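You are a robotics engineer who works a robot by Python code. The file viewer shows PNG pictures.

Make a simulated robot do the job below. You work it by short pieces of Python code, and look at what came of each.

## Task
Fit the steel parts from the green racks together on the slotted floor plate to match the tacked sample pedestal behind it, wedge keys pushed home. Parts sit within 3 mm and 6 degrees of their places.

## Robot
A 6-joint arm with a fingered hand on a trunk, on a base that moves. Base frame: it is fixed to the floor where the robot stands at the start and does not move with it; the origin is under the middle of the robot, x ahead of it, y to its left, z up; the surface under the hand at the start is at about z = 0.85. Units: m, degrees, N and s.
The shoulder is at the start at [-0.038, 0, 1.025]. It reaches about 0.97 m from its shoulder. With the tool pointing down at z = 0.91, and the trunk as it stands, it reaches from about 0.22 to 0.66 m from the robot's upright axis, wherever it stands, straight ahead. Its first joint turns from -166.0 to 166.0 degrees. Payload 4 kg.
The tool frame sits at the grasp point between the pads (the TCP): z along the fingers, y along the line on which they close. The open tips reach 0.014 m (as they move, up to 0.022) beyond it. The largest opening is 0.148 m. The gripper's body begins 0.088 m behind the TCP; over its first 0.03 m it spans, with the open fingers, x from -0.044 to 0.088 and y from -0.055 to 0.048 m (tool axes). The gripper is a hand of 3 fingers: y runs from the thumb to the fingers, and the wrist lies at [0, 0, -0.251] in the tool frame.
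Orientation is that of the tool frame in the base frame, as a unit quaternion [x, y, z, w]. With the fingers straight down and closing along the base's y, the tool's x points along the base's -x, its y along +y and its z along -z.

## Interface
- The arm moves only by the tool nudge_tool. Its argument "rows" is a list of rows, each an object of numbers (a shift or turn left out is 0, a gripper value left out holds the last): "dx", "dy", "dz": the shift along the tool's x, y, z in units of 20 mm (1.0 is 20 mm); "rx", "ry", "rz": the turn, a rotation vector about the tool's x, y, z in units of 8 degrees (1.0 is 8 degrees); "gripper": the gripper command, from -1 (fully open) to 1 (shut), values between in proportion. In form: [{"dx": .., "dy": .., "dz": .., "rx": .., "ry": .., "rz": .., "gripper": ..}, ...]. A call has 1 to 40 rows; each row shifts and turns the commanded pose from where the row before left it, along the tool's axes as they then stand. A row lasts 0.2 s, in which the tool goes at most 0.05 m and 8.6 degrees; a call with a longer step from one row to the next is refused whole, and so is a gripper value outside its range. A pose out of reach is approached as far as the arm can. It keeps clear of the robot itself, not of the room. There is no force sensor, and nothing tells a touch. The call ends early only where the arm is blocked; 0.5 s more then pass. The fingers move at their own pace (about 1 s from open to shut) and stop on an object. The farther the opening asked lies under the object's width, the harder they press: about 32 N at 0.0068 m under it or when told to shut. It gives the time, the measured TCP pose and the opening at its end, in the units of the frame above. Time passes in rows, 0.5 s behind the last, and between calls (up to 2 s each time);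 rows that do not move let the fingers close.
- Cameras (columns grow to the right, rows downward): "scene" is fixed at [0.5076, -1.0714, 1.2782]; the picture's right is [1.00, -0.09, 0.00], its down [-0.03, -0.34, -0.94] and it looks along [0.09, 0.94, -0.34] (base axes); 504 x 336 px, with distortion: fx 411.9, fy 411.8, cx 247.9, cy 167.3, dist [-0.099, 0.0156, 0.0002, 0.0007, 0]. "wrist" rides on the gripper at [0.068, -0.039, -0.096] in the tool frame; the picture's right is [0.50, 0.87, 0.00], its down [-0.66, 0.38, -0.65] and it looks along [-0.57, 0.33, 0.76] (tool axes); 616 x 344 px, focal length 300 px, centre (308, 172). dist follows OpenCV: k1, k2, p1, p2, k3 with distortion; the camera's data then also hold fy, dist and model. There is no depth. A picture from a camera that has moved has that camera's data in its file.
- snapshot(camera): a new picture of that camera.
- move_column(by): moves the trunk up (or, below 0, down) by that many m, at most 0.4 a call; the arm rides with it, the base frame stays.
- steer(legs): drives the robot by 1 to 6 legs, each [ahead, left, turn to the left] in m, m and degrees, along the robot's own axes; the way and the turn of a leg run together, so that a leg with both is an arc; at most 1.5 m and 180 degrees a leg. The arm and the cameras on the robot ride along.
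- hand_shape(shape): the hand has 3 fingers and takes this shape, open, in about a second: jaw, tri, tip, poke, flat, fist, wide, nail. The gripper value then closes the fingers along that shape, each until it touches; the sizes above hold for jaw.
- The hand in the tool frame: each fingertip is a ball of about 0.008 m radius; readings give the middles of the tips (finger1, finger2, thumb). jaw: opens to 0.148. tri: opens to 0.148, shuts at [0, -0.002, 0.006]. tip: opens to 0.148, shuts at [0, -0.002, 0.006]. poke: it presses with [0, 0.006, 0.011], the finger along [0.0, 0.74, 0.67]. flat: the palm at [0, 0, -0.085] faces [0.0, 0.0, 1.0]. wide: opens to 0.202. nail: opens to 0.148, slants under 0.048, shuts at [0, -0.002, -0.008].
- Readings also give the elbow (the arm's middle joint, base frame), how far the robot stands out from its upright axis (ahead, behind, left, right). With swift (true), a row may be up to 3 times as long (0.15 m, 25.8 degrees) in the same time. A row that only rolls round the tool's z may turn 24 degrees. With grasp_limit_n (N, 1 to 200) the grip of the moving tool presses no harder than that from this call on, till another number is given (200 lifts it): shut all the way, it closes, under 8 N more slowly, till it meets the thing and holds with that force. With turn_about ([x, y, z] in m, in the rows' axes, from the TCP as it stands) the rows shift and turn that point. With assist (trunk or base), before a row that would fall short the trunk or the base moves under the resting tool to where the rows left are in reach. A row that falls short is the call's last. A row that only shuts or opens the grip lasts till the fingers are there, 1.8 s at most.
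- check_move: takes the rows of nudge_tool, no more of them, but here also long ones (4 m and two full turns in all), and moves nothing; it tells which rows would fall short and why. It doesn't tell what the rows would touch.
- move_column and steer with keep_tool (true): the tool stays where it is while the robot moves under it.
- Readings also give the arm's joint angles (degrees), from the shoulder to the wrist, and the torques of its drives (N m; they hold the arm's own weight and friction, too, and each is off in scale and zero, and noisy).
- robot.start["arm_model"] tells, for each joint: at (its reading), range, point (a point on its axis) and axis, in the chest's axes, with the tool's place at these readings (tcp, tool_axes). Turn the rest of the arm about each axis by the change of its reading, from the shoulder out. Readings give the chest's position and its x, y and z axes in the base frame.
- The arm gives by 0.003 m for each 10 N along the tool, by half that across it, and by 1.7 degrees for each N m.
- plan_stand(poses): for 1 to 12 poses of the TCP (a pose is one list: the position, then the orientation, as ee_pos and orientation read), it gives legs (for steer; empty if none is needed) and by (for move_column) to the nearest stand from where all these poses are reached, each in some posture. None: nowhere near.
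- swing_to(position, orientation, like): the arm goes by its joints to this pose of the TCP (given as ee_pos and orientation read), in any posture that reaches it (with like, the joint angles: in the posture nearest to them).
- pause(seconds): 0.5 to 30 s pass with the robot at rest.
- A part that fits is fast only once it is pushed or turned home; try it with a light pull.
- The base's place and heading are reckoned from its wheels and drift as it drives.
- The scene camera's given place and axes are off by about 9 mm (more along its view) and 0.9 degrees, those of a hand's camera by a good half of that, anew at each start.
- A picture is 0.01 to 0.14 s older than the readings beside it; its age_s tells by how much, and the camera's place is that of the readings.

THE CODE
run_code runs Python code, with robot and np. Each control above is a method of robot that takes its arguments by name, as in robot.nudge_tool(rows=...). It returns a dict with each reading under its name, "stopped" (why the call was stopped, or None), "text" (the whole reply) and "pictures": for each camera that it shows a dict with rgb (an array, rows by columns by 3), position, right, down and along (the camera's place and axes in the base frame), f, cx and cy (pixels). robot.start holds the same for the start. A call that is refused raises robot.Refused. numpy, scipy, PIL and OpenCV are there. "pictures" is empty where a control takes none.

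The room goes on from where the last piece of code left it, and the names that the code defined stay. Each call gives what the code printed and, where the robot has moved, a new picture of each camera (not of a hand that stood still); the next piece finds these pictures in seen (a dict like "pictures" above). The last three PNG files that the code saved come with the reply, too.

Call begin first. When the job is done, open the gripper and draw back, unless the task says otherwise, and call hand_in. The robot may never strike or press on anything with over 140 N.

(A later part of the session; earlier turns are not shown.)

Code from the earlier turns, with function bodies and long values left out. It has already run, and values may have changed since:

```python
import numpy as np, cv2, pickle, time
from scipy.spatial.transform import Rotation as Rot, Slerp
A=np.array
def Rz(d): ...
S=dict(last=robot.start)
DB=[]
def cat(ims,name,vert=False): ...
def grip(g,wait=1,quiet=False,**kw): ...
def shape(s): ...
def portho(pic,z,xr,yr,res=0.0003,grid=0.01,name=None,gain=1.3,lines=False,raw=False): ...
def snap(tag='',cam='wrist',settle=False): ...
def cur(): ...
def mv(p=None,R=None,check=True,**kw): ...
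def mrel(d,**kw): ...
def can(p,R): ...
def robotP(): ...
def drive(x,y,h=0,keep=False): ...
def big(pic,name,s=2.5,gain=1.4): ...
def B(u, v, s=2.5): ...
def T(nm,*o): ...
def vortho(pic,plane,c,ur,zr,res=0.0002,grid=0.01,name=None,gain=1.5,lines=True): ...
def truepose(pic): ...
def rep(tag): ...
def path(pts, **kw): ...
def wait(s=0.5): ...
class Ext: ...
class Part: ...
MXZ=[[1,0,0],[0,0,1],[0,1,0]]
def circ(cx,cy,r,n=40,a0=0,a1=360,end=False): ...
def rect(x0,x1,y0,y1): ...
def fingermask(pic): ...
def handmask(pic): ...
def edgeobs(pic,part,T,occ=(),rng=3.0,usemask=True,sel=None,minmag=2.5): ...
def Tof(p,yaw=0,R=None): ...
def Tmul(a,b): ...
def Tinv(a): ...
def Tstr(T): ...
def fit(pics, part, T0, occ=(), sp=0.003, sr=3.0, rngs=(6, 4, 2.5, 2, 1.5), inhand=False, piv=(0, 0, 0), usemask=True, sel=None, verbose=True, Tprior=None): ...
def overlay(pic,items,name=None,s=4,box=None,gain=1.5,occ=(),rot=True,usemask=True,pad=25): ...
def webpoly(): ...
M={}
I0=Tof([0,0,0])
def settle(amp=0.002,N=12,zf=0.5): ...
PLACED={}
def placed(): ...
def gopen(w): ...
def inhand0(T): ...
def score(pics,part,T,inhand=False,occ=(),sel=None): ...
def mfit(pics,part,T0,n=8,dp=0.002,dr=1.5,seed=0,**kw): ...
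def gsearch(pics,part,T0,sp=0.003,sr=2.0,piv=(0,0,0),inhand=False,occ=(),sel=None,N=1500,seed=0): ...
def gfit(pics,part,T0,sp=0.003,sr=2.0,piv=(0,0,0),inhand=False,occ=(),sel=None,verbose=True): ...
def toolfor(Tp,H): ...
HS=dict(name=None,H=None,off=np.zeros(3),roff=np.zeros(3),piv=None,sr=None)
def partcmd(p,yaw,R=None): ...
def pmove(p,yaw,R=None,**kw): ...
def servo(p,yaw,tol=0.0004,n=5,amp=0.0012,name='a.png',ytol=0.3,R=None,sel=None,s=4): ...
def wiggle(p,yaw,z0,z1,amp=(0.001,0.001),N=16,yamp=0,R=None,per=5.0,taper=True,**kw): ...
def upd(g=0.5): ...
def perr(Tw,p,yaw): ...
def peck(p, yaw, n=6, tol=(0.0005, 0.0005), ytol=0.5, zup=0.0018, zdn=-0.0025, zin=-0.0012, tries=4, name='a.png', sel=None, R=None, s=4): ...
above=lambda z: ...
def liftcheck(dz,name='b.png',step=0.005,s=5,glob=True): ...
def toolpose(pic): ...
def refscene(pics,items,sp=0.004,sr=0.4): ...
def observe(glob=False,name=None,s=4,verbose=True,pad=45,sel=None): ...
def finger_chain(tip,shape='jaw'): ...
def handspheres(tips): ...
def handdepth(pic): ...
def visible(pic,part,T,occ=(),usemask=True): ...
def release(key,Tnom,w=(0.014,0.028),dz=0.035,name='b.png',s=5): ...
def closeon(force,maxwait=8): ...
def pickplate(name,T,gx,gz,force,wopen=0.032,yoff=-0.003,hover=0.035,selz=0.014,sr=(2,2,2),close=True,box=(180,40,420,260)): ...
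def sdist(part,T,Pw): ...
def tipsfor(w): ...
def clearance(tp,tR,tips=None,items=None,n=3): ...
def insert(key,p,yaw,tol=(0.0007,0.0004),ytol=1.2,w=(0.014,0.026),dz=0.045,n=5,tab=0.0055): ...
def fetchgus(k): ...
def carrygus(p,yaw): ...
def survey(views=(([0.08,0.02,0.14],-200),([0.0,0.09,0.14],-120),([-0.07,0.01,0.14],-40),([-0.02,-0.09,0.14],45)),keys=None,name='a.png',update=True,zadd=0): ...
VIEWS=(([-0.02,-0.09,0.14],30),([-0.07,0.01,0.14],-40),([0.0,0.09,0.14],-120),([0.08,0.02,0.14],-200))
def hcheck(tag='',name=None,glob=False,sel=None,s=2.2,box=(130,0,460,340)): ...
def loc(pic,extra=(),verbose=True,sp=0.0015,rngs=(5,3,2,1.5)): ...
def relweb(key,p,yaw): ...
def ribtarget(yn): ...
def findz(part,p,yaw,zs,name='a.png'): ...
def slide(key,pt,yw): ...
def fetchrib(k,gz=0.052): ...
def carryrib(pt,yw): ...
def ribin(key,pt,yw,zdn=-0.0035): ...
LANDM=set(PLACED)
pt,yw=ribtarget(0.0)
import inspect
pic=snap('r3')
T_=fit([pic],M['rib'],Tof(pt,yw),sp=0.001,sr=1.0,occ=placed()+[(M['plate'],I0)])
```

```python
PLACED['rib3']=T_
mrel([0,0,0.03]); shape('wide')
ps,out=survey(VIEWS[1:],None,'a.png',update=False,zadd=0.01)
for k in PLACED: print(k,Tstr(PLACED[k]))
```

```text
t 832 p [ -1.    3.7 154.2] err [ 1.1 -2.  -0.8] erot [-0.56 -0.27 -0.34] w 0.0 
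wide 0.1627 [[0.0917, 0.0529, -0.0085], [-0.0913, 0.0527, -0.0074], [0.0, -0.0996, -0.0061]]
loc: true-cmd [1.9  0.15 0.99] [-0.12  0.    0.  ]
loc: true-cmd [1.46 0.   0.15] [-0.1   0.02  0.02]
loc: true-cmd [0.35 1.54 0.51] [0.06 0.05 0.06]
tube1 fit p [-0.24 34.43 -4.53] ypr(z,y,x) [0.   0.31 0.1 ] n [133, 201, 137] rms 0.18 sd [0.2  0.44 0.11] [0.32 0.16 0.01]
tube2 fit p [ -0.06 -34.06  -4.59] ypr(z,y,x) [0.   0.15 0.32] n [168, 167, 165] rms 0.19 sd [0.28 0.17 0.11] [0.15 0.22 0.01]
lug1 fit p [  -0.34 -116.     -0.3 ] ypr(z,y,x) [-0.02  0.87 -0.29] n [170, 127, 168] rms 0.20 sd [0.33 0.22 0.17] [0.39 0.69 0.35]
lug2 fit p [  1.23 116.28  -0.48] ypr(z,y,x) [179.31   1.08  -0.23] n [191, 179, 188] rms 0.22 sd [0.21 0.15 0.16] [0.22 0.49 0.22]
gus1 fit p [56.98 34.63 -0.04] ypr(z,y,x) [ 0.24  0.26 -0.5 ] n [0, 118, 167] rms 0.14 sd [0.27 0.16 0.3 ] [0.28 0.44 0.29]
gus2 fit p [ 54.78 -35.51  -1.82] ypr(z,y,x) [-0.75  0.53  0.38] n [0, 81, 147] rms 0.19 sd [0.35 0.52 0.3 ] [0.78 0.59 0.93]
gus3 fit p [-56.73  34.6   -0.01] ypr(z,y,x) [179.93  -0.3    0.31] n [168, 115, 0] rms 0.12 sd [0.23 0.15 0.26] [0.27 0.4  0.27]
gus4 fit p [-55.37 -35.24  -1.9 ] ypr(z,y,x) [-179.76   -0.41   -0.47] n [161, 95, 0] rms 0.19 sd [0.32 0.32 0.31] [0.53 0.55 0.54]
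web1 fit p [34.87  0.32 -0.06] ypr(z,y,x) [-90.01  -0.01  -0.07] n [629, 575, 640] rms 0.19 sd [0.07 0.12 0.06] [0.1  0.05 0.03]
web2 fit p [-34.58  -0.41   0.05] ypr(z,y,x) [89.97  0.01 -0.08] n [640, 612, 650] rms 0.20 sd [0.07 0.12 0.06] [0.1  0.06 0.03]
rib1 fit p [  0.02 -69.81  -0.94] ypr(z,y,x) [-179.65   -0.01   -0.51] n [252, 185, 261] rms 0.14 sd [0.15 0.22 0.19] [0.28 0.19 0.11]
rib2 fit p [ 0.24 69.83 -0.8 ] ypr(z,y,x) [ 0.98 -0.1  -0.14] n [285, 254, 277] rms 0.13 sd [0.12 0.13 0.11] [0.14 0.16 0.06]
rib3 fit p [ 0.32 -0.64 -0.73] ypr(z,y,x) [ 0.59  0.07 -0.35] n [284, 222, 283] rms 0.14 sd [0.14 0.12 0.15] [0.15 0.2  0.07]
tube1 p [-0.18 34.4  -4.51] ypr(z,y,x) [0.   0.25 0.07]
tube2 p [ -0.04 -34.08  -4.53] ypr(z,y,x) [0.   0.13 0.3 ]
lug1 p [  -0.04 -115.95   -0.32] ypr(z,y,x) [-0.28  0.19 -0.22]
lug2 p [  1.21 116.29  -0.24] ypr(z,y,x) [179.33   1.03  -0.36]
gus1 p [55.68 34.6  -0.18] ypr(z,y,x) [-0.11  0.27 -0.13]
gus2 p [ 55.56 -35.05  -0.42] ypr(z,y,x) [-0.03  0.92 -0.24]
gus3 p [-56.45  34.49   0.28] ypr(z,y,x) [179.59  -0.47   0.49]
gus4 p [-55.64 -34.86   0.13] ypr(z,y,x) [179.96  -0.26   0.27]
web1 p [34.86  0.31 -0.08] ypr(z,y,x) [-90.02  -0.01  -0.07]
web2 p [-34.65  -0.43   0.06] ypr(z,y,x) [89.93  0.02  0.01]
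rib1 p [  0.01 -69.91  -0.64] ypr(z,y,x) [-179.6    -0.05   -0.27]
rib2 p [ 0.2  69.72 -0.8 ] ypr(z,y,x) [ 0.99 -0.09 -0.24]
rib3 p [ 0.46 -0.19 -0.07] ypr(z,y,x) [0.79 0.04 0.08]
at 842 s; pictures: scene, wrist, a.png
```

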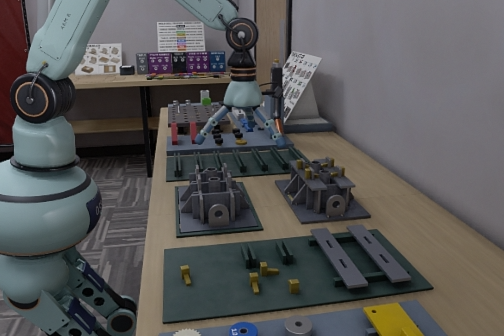

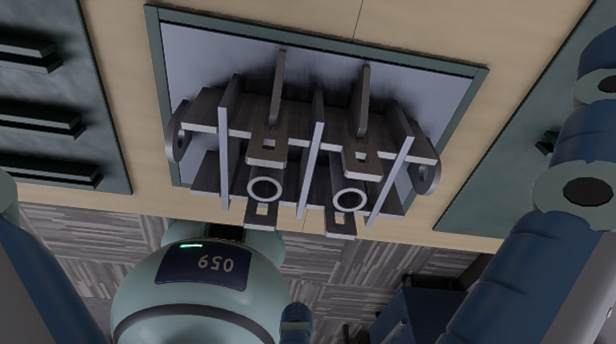

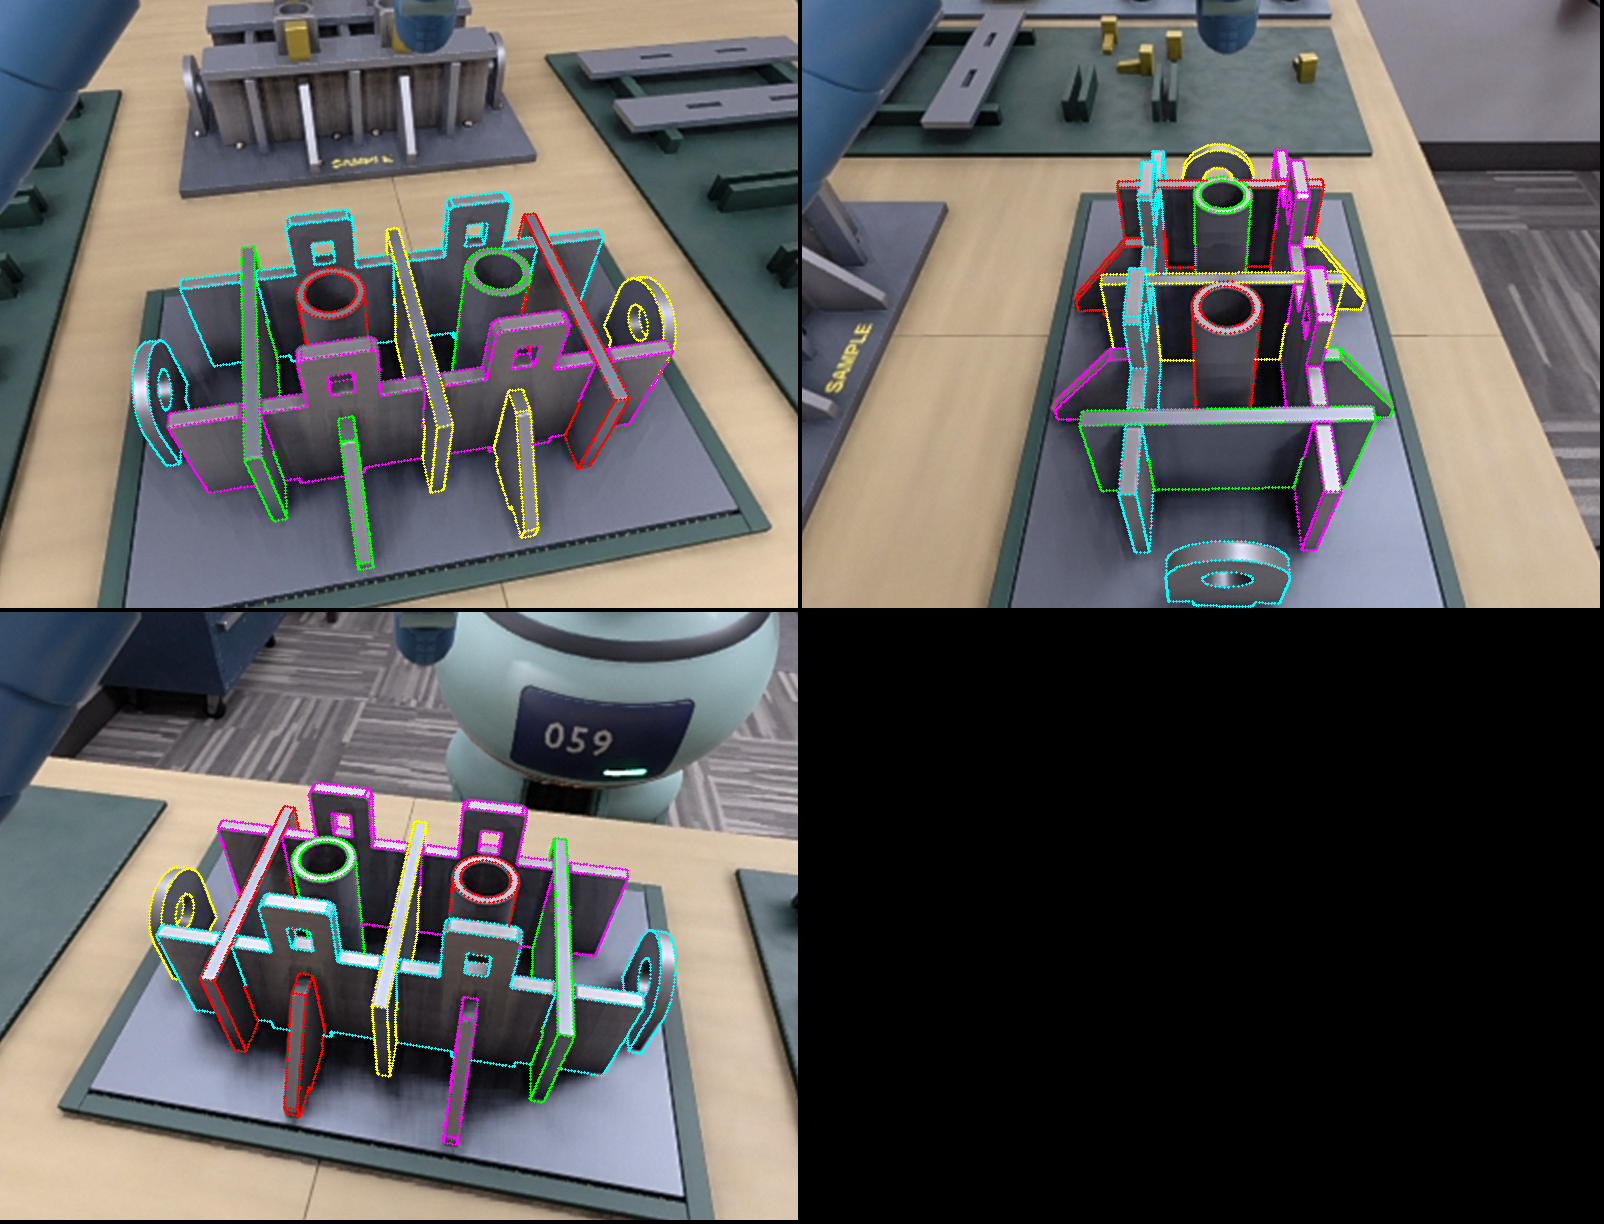

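```python
PLACED['rib3']=out['rib3']
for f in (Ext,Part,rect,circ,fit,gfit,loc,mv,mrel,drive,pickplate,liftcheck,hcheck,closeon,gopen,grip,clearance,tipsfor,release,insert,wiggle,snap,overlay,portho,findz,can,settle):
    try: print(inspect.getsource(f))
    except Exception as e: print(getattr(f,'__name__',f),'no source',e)
print(MXZ, LANDM)
```

```text
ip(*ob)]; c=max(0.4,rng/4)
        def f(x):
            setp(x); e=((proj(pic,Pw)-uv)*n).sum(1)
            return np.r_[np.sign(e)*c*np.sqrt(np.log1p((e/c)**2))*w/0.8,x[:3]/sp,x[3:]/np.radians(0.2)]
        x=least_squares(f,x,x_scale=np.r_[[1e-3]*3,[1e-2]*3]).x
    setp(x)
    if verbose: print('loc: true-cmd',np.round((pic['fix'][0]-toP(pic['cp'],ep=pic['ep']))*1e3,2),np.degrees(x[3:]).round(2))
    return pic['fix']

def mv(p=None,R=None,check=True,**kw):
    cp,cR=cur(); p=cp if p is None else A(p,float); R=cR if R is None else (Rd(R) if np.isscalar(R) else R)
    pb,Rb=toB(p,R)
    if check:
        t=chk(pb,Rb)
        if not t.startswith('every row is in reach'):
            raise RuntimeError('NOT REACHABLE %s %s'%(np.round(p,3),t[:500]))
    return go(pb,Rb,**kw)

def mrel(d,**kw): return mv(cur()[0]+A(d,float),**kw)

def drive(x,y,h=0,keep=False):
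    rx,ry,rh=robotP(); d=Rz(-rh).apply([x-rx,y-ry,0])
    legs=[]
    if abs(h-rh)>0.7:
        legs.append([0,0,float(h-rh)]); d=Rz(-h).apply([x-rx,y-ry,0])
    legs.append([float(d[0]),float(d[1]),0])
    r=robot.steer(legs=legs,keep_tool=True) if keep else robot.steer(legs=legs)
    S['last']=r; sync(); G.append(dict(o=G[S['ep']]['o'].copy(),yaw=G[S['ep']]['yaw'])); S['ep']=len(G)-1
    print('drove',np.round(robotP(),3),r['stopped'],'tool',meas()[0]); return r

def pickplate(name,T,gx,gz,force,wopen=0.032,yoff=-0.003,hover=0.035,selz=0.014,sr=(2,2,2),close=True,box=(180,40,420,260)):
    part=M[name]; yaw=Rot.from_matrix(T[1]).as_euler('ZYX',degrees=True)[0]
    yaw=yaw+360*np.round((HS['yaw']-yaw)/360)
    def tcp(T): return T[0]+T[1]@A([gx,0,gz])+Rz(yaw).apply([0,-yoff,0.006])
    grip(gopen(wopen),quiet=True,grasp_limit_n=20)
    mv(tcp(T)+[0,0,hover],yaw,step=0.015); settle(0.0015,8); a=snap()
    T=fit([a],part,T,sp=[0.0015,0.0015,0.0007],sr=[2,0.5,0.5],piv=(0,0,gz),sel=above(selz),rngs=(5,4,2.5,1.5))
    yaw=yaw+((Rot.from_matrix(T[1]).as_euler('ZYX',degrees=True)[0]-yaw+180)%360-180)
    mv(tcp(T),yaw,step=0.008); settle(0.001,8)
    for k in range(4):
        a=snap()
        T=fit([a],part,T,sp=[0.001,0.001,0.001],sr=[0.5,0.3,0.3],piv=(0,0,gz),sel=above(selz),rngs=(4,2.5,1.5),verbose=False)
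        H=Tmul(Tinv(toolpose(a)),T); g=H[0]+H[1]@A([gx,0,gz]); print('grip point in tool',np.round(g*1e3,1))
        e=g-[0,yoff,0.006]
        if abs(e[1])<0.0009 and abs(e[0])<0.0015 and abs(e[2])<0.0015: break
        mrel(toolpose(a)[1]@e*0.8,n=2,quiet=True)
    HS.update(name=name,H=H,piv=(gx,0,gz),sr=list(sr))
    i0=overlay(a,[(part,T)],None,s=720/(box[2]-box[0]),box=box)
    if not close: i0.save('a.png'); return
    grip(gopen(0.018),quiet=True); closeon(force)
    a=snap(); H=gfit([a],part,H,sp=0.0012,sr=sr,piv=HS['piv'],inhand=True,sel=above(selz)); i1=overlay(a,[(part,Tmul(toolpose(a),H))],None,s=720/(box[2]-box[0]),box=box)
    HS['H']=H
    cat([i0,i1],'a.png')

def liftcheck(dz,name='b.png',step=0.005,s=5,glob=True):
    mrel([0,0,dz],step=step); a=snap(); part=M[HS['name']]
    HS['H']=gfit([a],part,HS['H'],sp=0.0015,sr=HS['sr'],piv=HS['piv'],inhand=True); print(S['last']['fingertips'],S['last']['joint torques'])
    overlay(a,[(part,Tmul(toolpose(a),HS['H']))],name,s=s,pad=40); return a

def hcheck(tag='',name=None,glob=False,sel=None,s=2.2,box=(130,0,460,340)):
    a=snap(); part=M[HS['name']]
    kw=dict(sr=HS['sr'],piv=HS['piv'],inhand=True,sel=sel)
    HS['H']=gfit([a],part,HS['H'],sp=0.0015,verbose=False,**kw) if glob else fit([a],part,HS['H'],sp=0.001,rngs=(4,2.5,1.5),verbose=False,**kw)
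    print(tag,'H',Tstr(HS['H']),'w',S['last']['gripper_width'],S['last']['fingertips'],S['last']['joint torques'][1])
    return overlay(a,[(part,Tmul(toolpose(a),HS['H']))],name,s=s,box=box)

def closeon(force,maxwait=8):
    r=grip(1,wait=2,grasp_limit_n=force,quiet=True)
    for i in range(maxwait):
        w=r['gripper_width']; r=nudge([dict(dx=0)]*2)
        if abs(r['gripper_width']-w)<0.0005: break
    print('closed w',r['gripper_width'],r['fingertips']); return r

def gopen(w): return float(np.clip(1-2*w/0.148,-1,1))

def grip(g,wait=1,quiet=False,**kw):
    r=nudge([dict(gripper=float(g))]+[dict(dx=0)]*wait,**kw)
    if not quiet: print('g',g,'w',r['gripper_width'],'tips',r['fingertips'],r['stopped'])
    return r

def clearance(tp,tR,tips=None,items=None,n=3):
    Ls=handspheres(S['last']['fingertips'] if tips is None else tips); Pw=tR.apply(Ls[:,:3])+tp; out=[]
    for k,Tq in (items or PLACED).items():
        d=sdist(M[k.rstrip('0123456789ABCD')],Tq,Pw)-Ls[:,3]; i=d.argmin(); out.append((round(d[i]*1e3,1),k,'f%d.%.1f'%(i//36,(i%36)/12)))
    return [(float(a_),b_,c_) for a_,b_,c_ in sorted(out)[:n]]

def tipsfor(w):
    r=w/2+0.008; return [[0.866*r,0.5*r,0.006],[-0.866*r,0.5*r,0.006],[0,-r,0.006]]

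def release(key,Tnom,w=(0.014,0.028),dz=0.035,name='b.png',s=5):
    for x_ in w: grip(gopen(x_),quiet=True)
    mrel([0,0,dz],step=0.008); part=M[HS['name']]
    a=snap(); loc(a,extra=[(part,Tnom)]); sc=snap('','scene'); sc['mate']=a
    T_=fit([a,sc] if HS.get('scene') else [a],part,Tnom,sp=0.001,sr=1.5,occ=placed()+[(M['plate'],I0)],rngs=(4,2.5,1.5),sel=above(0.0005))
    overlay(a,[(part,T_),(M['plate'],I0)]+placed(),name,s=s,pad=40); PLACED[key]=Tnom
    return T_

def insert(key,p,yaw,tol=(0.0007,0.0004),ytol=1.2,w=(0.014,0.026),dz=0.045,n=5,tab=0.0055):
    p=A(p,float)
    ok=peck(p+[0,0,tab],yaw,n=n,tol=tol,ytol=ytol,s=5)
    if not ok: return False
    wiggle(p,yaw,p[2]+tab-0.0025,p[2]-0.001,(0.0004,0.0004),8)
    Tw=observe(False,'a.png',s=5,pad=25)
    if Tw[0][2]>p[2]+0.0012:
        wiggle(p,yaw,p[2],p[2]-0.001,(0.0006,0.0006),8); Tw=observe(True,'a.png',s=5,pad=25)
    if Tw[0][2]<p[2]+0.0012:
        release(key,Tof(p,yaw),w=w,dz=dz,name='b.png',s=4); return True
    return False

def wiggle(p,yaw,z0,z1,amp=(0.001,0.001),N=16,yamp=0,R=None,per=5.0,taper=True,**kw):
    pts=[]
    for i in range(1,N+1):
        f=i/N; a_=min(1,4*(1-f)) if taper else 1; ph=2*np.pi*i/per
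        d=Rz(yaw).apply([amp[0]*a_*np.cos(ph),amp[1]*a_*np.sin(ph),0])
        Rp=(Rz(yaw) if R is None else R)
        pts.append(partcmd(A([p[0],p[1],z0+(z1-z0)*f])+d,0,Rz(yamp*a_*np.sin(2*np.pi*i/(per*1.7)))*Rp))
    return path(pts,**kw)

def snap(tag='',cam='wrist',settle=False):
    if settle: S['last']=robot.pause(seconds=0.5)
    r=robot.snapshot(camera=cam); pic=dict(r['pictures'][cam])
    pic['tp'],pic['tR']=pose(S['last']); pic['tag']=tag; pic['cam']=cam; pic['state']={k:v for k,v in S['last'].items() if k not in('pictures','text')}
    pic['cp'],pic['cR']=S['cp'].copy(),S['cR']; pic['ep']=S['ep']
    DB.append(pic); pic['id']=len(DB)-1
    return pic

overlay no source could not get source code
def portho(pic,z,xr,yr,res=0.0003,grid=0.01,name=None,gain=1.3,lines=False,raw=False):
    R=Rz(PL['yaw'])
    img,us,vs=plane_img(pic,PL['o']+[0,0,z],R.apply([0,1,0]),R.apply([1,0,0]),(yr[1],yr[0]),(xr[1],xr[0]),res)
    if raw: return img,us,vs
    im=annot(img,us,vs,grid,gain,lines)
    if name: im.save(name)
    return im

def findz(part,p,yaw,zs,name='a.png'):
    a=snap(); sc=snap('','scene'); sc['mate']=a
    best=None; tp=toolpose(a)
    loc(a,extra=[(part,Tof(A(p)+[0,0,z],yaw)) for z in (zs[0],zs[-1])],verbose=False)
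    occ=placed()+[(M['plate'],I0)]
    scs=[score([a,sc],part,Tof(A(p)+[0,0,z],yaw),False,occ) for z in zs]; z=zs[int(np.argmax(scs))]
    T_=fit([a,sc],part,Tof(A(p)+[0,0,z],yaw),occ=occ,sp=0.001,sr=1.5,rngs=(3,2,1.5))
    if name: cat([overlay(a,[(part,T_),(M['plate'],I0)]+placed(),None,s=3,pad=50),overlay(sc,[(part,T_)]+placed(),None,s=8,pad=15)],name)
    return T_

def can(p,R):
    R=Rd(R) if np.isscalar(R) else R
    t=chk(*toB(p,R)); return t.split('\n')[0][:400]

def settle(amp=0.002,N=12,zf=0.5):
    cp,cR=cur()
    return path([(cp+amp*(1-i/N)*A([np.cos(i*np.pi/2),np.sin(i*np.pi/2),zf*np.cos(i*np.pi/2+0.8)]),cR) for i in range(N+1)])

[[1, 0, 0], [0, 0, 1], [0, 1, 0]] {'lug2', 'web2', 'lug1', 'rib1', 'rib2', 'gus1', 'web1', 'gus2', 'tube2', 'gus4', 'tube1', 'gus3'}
at 842 s; pictures: none, as the robot has not moved
```

```python
e=M['web'].exts[0]; print([np.round(p*1e3,1).tolist() for p in e.polys],e.c0,e.c1,e.M)
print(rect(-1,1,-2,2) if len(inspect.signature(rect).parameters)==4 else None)
mv([0.0,0.0,0.22],-90,step=0.02)
drive(-0.29,-0.10,0)
```

```text
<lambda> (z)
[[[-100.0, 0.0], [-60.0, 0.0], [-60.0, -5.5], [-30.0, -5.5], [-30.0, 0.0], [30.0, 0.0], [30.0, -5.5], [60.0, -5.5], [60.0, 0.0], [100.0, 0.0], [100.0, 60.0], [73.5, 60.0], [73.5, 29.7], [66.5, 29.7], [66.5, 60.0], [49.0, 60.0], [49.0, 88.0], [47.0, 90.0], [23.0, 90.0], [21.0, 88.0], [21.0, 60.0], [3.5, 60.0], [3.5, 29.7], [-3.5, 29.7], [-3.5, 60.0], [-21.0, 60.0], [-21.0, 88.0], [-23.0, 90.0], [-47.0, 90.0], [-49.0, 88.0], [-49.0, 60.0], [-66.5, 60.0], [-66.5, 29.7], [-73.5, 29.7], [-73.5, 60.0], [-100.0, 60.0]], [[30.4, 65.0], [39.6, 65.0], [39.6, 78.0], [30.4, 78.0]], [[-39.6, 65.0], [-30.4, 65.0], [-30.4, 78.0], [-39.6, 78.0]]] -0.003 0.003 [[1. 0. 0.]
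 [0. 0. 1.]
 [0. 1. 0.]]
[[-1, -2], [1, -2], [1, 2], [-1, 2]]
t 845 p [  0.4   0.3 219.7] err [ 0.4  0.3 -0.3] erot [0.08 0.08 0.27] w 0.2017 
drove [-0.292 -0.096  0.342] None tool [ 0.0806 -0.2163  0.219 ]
at 848 s; pictures: scene, wrist
```

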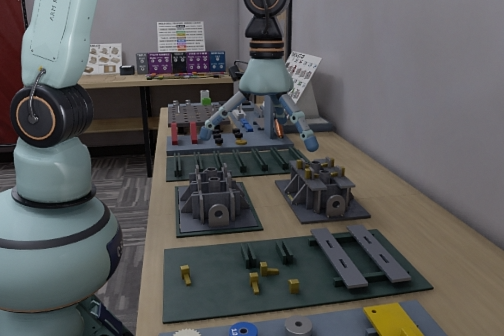

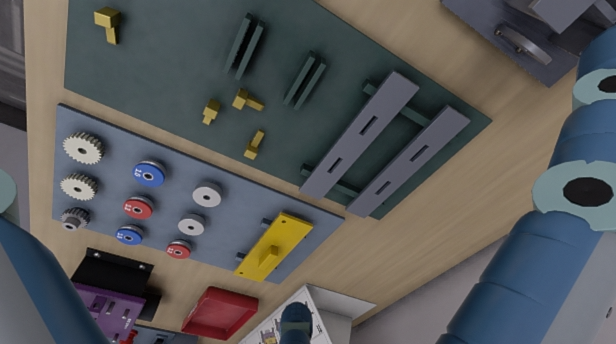

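```python
def mkstrap(L=200,W=35,sl=29,sw=7,th=6):
    return Part([Ext([rect(-L/2,L/2,-W/2,W/2),rect(35-sl/2,35+sl/2,-sw/2,sw/2),rect(-35-sl/2,-35+sl/2,-sw/2,sw/2)],0,th,np.eye(3))],0.0015)
M['strap']=mkstrap(); print(M['strap'].exts[0].c1)
a0=snap('s0',settle=True)
mv([0.20,-0.30,0.11],-90,step=0.02); a1=snap('s1',settle=True)
mv([0.20,-0.30,0.11],-200,step=0.02); a2=snap('s2',settle=True)
cat([portho(a,0.018,(0.16,0.32),(-0.42,-0.18),res=0.0003) for a in (a1,a2)],'a.png')
```

```text
0.006
t 851 p [ 200.8 -302.7  111.6] err [ 0.8 -2.7  1.6] erot [ 0.08 -0.08 -0.05] w 0.2017 
t 854 p [ 200.3 -301.4  110.2] err [ 0.3 -1.4  0.2] erot [ 0.25  0.06 -0.22] w 0.2017
at 855 s; pictures: scene, wrist, a.png
```

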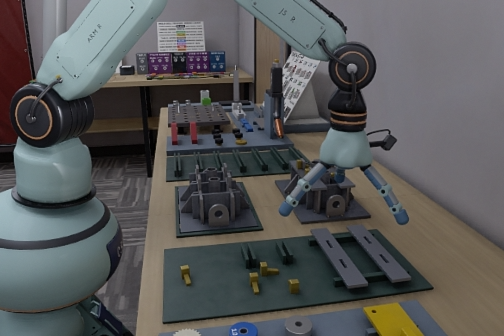

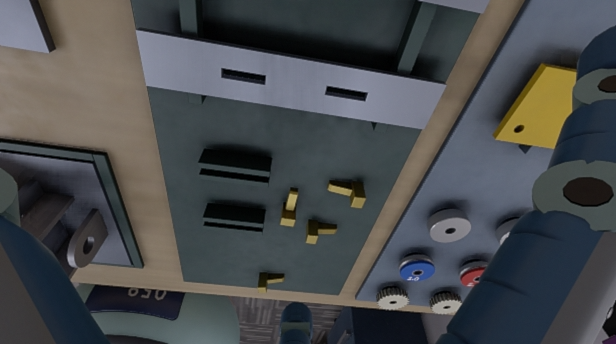

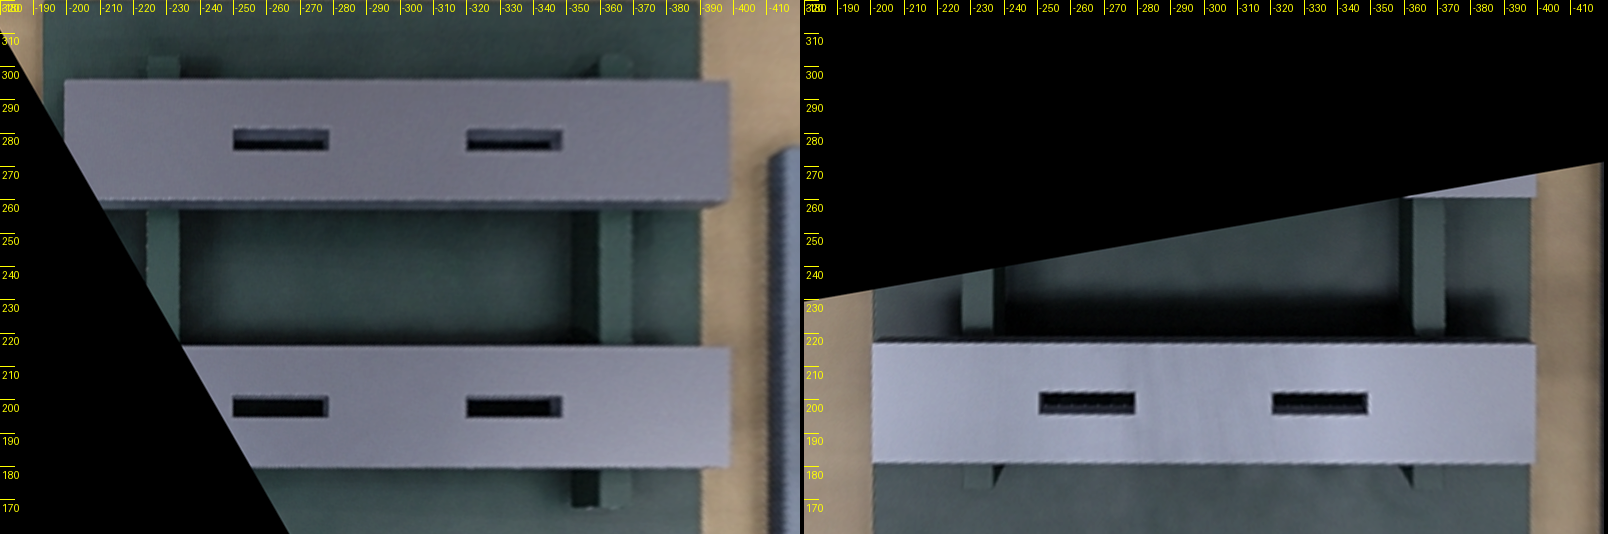

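```python
for W in (35,35.5,36,36.5):
    M['strap']=mkstrap(W=W)
    T1=fit([a1,a2],M['strap'],Tof([0.1985,-0.2995,0.012],-90),sp=0.002,sr=1.0)
M['strap']=mkstrap(W=36)
T1=fit([a0,a1,a2],M['strap'],Tof([0.1985,-0.2995,0.012],-90),sp=0.002,sr=1.0)
T2=fit([a0,a1],M['strap'],Tof([0.278,-0.2995,0.012],-90),sp=0.002,sr=1.0)
cat([overlay(a,[(M['strap'],T1),(M['strap'],T2)],None,s=2.5,pad=20) for a in (a1,a2)],'a.png',True)
for p,y in (([0.198,-0.3,0.02],-90),([0.278,-0.3,0.02],-90),([0.198,-0.3,0.02],-270),([0.278,-0.3,0.02],-270),([0.035,0,0.07],-90),([-0.035,0,0.07],-270),([-0.035,0,0.07],-90)):
    print(p,y,can(p,y))
print(S['last']['joint angles'] if 'joint angles' in S['last'] else S['last'].keys())
```

```text
fit p [ 197.97 -299.43   11.66] ypr(z,y,x) [-89.95  -0.31   4.79] n [476, 472] rms 0.26 sd [0.1  0.04 0.09] [0.29 0.1  0.05]
fit p [ 198.6  -299.13   12.87] ypr(z,y,x) [-90.09  -0.01   7.64] n [378, 461] rms 0.27 sd [0.12 0.04 0.09] [0.28 0.09 0.04]
fit p [ 198.62 -299.17   12.77] ypr(z,y,x) [-90.02  -0.13   8.98] n [377, 457] rms 0.25 sd [0.12 0.04 0.09] [0.28 0.09 0.05]
fit p [ 198.57 -299.68   10.81] ypr(z,y,x) [-89.99  -0.2    1.33] n [477, 601] rms 0.17 sd [0.09 0.03 0.07] [0.29 0.09 0.04]
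fit p [ 198.59 -299.67   10.99] ypr(z,y,x) [-90.06  -0.09   0.01] n [622, 473, 605] rms 0.21 sd [0.07 0.03 0.06] [0.27 0.06 0.03]
fit p [ 278.69 -299.3    11.25] ypr(z,y,x) [-90.03   0.08   0.43] n [620, 566] rms 0.15 sd [0.13 0.19 0.28] [0.28 0.16 0.11]
[0.198, -0.3, 0.02] -90 every row is in reach
[0.278, -0.3, 0.02] -90 every row is in reach
[0.198, -0.3, 0.02] -270 every row is in reach
[0.278, -0.3, 0.02] -270 every row is in reach
[0.035, 0, 0.07] -90 every row is in reach
[-0.035, 0, 0.07] -270 would fall short: row 3 (row 3: joint 6 at its end (1 is at the shoulder); short by 0.076 m and 14.0 degrees; another posture of the arm reaches the last pose; with assist the robot looks for a place from which the rows are in reach)
[-0.035, 0, 0.07] -90 every row is in reach
[22.5, 30.4, 0.0, 89.6, 3.8, 53.2, 85.8]
at 855 s; pictures: scene, wrist, a.png
```

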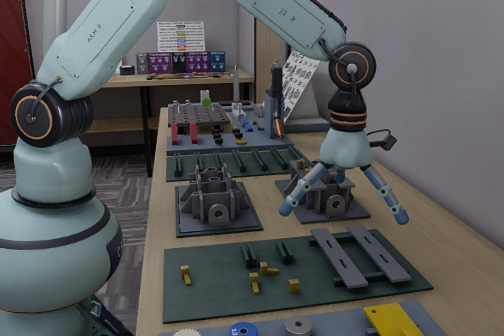

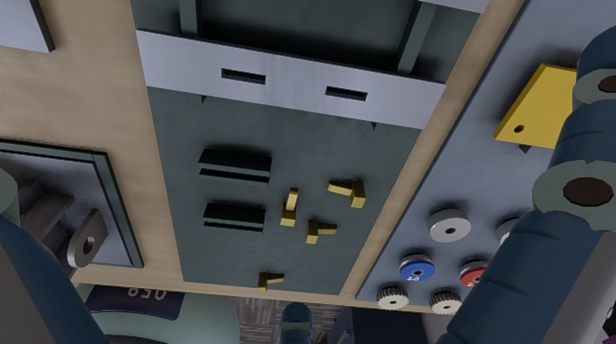

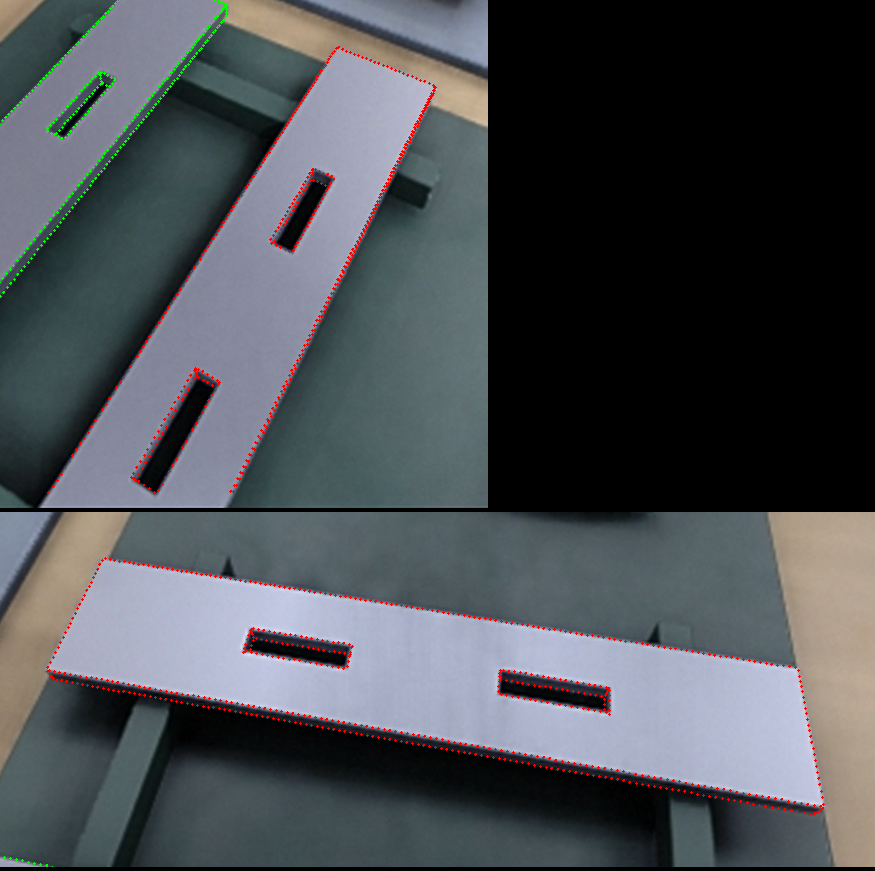

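```python
mv([0.20,-0.30,0.11],-90,step=0.02); shape('jaw')
def pickstrap(T,yaw0,wopen=0.066,yoff=-0.0095,gz=0.003,hover=0.04,gx=0.0):
    part=M['strap']
    def yawof(T):
        y=Rot.from_matrix(T[1]).as_euler('ZYX',degrees=True)[0]; return yaw0+((y-yaw0+180)%360-180)
    def tcp(T): return T[0]+T[1]@A([gx,0,gz])+Rz(yawof(T)).apply([0,-yoff,0.006])
    grip(gopen(wopen),wait=3,quiet=False,grasp_limit_n=20)
    mv(tcp(T)+[0,0,hover],yawof(T),step=0.015); settle(0.0015,8); a=snap()
    T=fit([a],part,T,sp=[0.0015,0.0015,0.0005],sr=[0.2,0.2,1.0],rngs=(5,4,2.5,1.5))
    mv(tcp(T),yawof(T),step=0.008); settle(0.001,8)
    for k in range(4):
        a=snap()
        T=fit([a],part,T,sp=[0.001,0.001,0.001],sr=[0.2,0.2,0.5],rngs=(4,2.5,1.5),verbose=True)
        H=Tmul(Tinv(toolpose(a)),T); g=H[0]+H[1]@A([gx,0,gz]); print('grip point in tool',np.round(g*1e3,1),Tstr(H))
        e=g-[0,yoff,0.006]
        if abs(e[1])<0.0009 and abs(e[0])<0.0015 and abs(e[2])<0.0008: break
        mrel(toolpose(a)[1]@e*0.8,n=2,quiet=True)
    HS.update(name='strap',H=H,piv=(gx,0,gz),sr=[3,1.5,1.5],sel=None,scene=False,yaw=yaw0)
    sc=snap('','scene')
    cat([overlay(a,[(part,T)],None,s=2,box=(100,0,560,344)),overlay(sc,[(part,T)],None,s=7,pad=20)],'a.png')
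    print(S['last']['fingertips'])
    return T
T1=pickstrap(T1,-90)
```

```text
t 858 p [ 201.3 -302.1  111.1] err [ 1.3 -2.1  1.1] erot [0.   0.   0.03] w 0.2017 
jaw 0.1478 [[0.0718, 0.0418, 0.0062], [-0.0717, 0.041, 0.007], [0.0001, -0.085, 0.0054]]
g 0.108108108108108 w 0.066 tips [[0.035, 0.0198, 0.0065], [-0.0348, 0.0198, 0.0061], [0.0, -0.041, 0.0059]] None
t 863 p [ 206.9 -300.    61.5] err [-1.2 -0.3  1.5] erot [-0.08  0.08 -0.07] w 0.0665 
fit p [ 197.67 -299.26   11.35] ypr(z,y,x) [-90.03  -0.03  -0.02] n [490] rms 0.18 sd [0.14 0.05 0.2 ] [0.19 0.11 0.05]
t 866 p [ 206.1 -300.7   22.8] err [-1.1 -1.4  2.4] erot [-0.16  0.01 -0.1 ] w 0.0665 
fit p [ 197.62 -299.54   11.5 ] ypr(z,y,x) [-89.9    0.09  -0.05] n [507] rms 0.22 sd [0.13 0.05 0.14] [0.18 0.07 0.04]
grip point in tool [ 0.  -9.3  6.9] p [ 0.02 -9.34  9.89] ypr(z,y,x) [179.83  -0.16 179.93]
fit p [ 198.33 -299.48   12.  ] ypr(z,y,x) [-89.92   0.11  -0.11] n [507] rms 0.23 sd [0.15 0.05 0.14] [0.18 0.07 0.04]
grip point in tool [-0.1 -8.7  5.6] p [-0.13 -8.69  8.62] ypr(z,y,x) [179.83  -0.2  179.88]
[[0.035, 0.0198, 0.0065], [-0.0348, 0.0198, 0.0061], [0.0, -0.041, 0.0059]]
at 869 s; pictures: scene, wrist, a.png
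```

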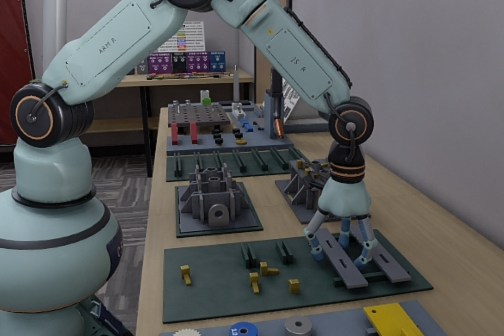

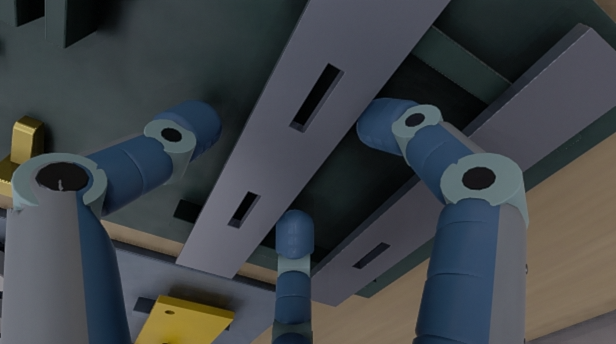

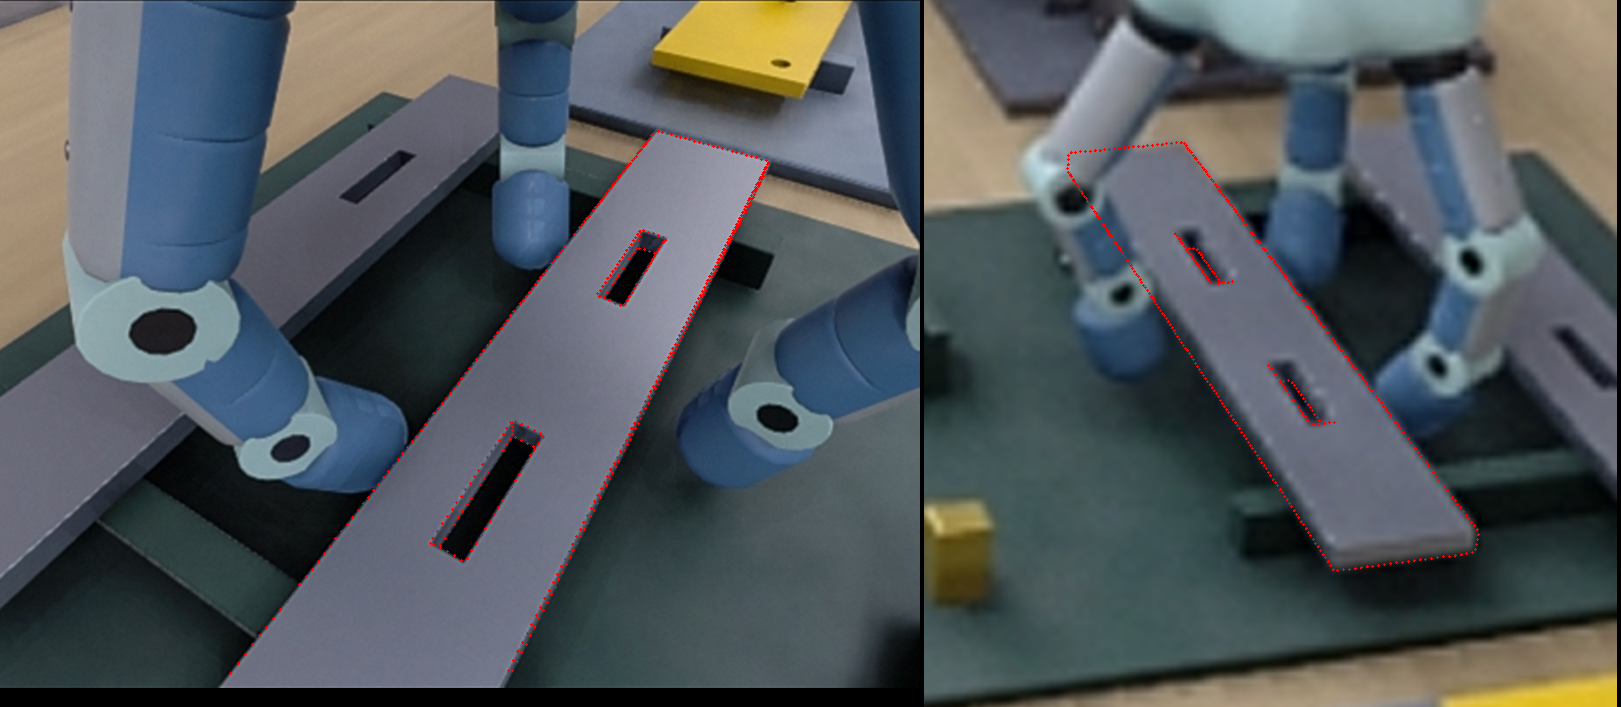

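```python
grip(gopen(0.057),wait=2,grasp_limit_n=8)
closeon(8); i0=hcheck('8N',s=1.7,box=(100,0,560,344))
closeon(14); i1=hcheck('14N',s=1.7,box=(100,0,560,344))
cat([i0,i1],'a.png')
```

```text
g 0.22972972972972971 w 0.0575 tips [[0.031, 0.018, 0.0055], [-0.0314, 0.0181, 0.0064], [-0.0002, -0.0361, 0.0059]] None
closed w 0.0446 [[0.0204, 0.0127, 0.0053], [-0.0206, 0.0129, 0.0057], [0.0002, -0.034, 0.0064]]
8N H p [ -0.48 -10.16   9.72] ypr(z,y,x) [-179.74    0.25 -179.37] w 0.0446 [[0.0204, 0.0127, 0.0053], [-0.0206, 0.0129, 0.0057], [0.0002, -0.034, 0.0064]] -20.63
closed w 0.0443 [[0.0196, 0.0116, 0.0045], [-0.0192, 0.0122, 0.0042], [0.0002, -0.034, 0.0064]]
14N H p [ -0.38 -10.48   9.39] ypr(z,y,x) [-179.85    0.21 -179.37] w 0.0443 [[0.0196, 0.0116, 0.0045], [-0.0192, 0.0122, 0.0042], [0.0002, -0.034, 0.0064]] -20.7
at 874 s; pictures: scene, wrist, a.png
```

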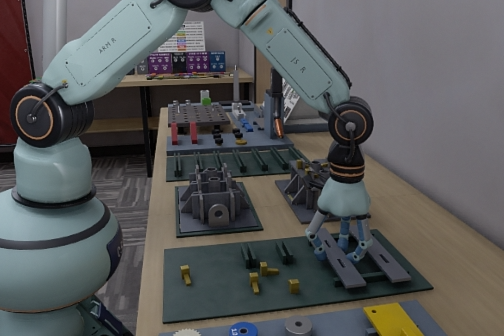

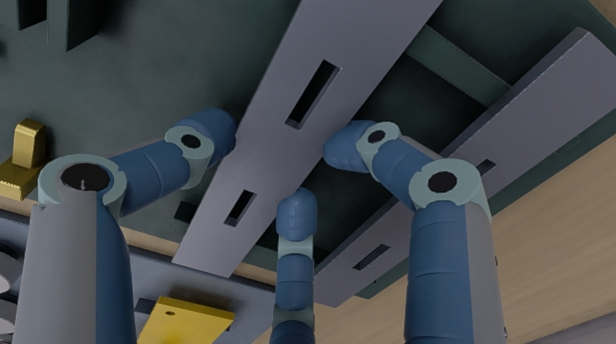

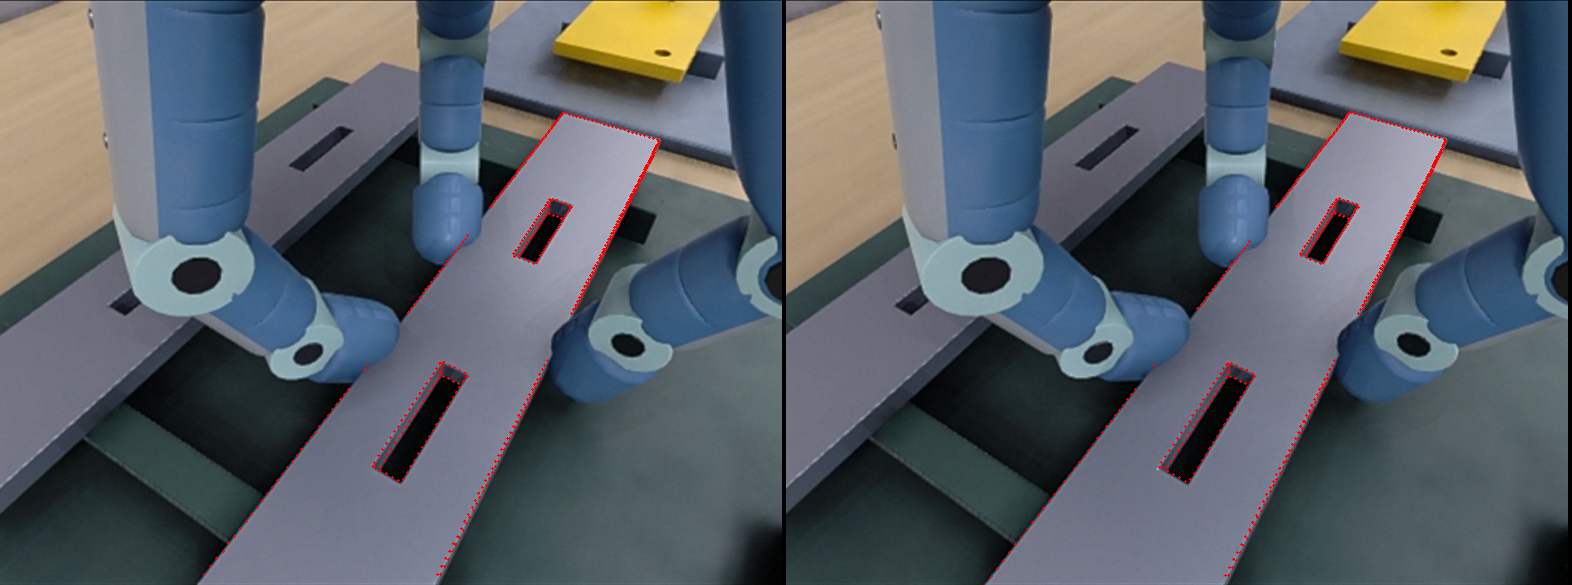

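```python
mrel([0,0,0.005],step=0.002); i0=hcheck('5mm',s=1.7,box=(100,0,560,344)); print(Tstr(Tmul(toolpose(DB[-1]),HS['H'])))
wait(1.0); i1=hcheck('wait',s=1.7,box=(100,0,560,344)); print(Tstr(Tmul(toolpose(DB[-1]),HS['H'])))
cat([i0,i1],'a.png')
sc=snap('','scene'); overlay(sc,[(M['strap'],Tmul(toolpose(DB[-2]),HS['H']))],'b.png',s=7,pad=20)
```

```text
t 875 p [ 206.8 -299.6   24.5] err [-0.5 -0.4 -0.2] erot [-0.16  0.01 -0.1 ] w 0.0449 
5mm H p [  0.46 -11.74   8.91] ypr(z,y,x) [ 179.36    0.25 -178.93] w 0.0449 [[0.0208, 0.0109, 0.0039], [-0.0185, 0.0117, 0.0035], [0.0002, -0.035, 0.006]] -22.85
p [ 194.41 -298.59   15.81] ypr(z,y,x) [-89.46  -0.31   1.09]
wait H p [  0.5  -11.77   8.87] ypr(z,y,x) [ 179.34    0.26 -178.99] w 0.0449 [[0.0208, 0.0109, 0.0039], [-0.0185, 0.0117, 0.0035], [0.0002, -0.035, 0.006]] -22.67
p [ 194.55 -298.6    15.82] ypr(z,y,x) [-89.43  -0.32   1.03]
at 876 s; pictures: scene, wrist, a.png, b.png
```

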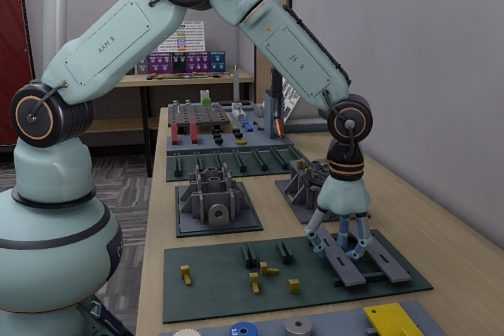

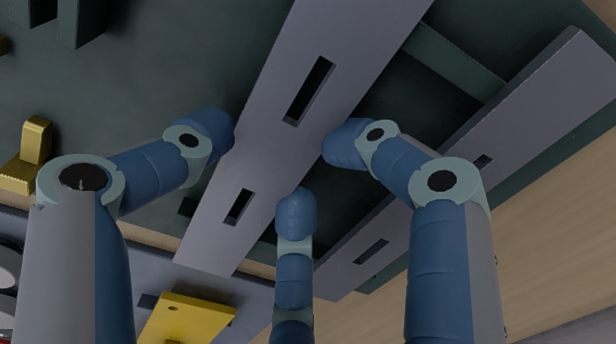

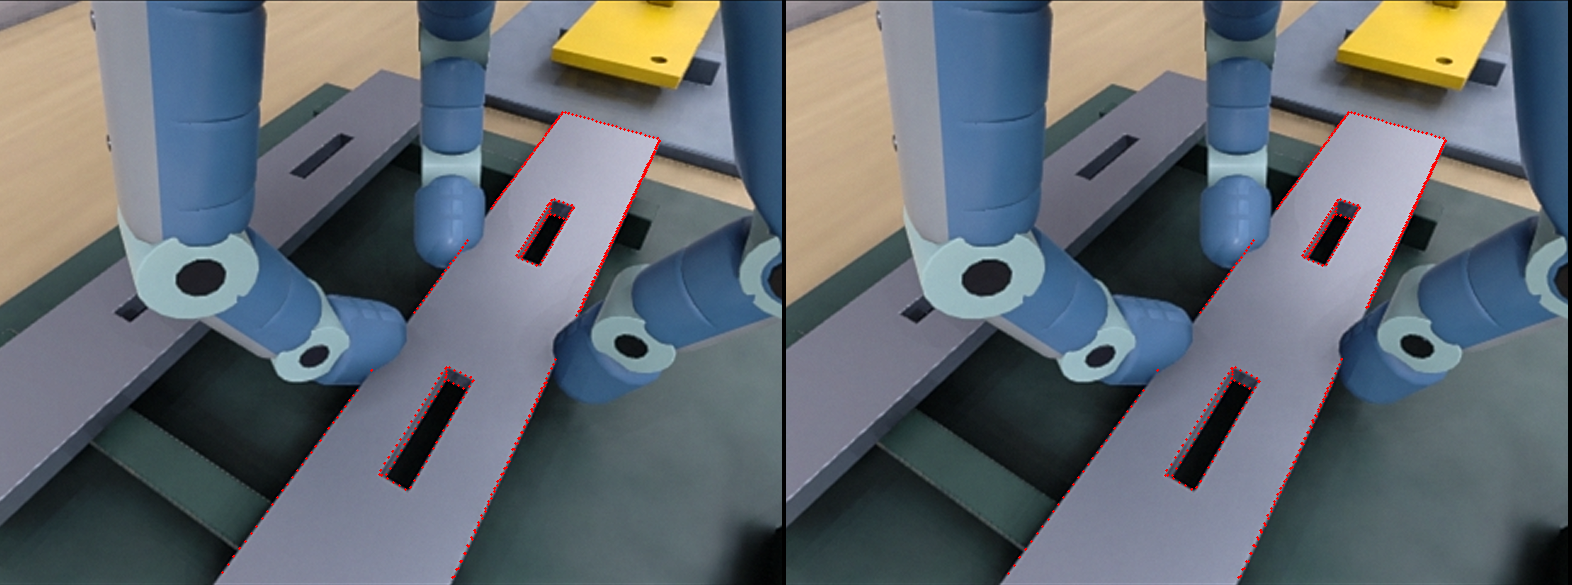

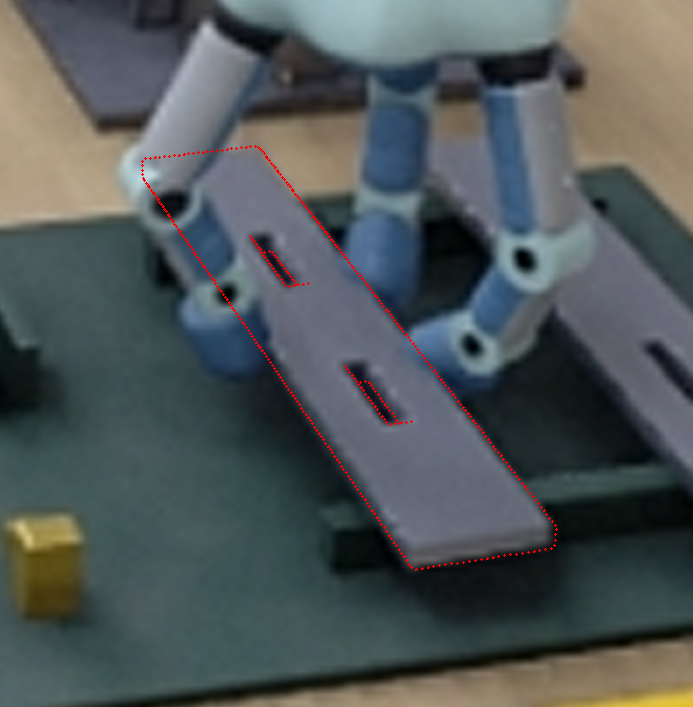

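```python
mrel([0,0,0.003],step=0.002); settle(0.003,16,zf=1.0); i0=hcheck('shake',s=1.7,box=(100,0,560,344))
settle(0.004,16,zf=1.0); i1=hcheck('shake2',s=1.7,box=(100,0,560,344))
cat([i0,i1],'a.png')
for z in (0.09,0.08,0.07,0.066,0.064,0.062,0.06):
    tp,tR=toolfor(Tof([0.0349,0.0003,z],-90),HS['H']); print(z,clearance(tp,tR))
```

```text
t 877 p [ 205.5 -299.8   27.2] err [-1.8 -0.5 -0.5] erot [-0.16  0.01 -0.1 ] w 0.0449 
shake H p [  0.53 -11.82   8.87] ypr(z,y,x) [ 179.3     0.31 -178.96] w 0.045 [[0.0208, 0.0109, 0.0039], [-0.0185, 0.0117, 0.0035], [0.0002, -0.035, 0.006]] -22.38
shake2 H p [  0.55 -11.82   8.92] ypr(z,y,x) [ 179.29    0.36 -178.84] w 0.045 [[0.0208, 0.0109, 0.0039], [-0.0185, 0.0117, 0.0035], [0.0002, -0.035, 0.006]] -22.41
0.09 [(12.0, 'web1', 'f0.0.0'), (17.2, 'tube1', 'f2.0.0'), (17.8, 'tube2', 'f2.0.0')]
0.08 [(11.2, 'web1', 'f0.0.0'), (13.9, 'tube1', 'f2.0.1'), (14.5, 'tube2', 'f2.0.1')]
0.07 [(5.3, 'rib3', 'f2.0.0'), (11.2, 'web1', 'f0.0.0'), (12.3, 'tube1', 'f2.0.5')]
0.066 [(1.3, 'rib3', 'f2.0.0'), (11.2, 'web1', 'f0.0.0'), (11.9, 'tube1', 'f2.0.7')]
0.064 [(-0.7, 'rib3', 'f2.0.0'), (11.2, 'web1', 'f0.0.0'), (11.8, 'tube1', 'f2.0.8')]
0.062 [(-2.7, 'rib3', 'f2.0.0'), (11.2, 'web1', 'f0.0.0'), (11.7, 'tube1', 'f2.0.8')]
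0.06 [(-4.7, 'rib3', 'f2.0.0'), (11.3, 'web1', 'f0.0.0'), (11.7, 'tube1', 'f2.0.8')]
at 884 s; pictures: scene, wrist, a.png
```

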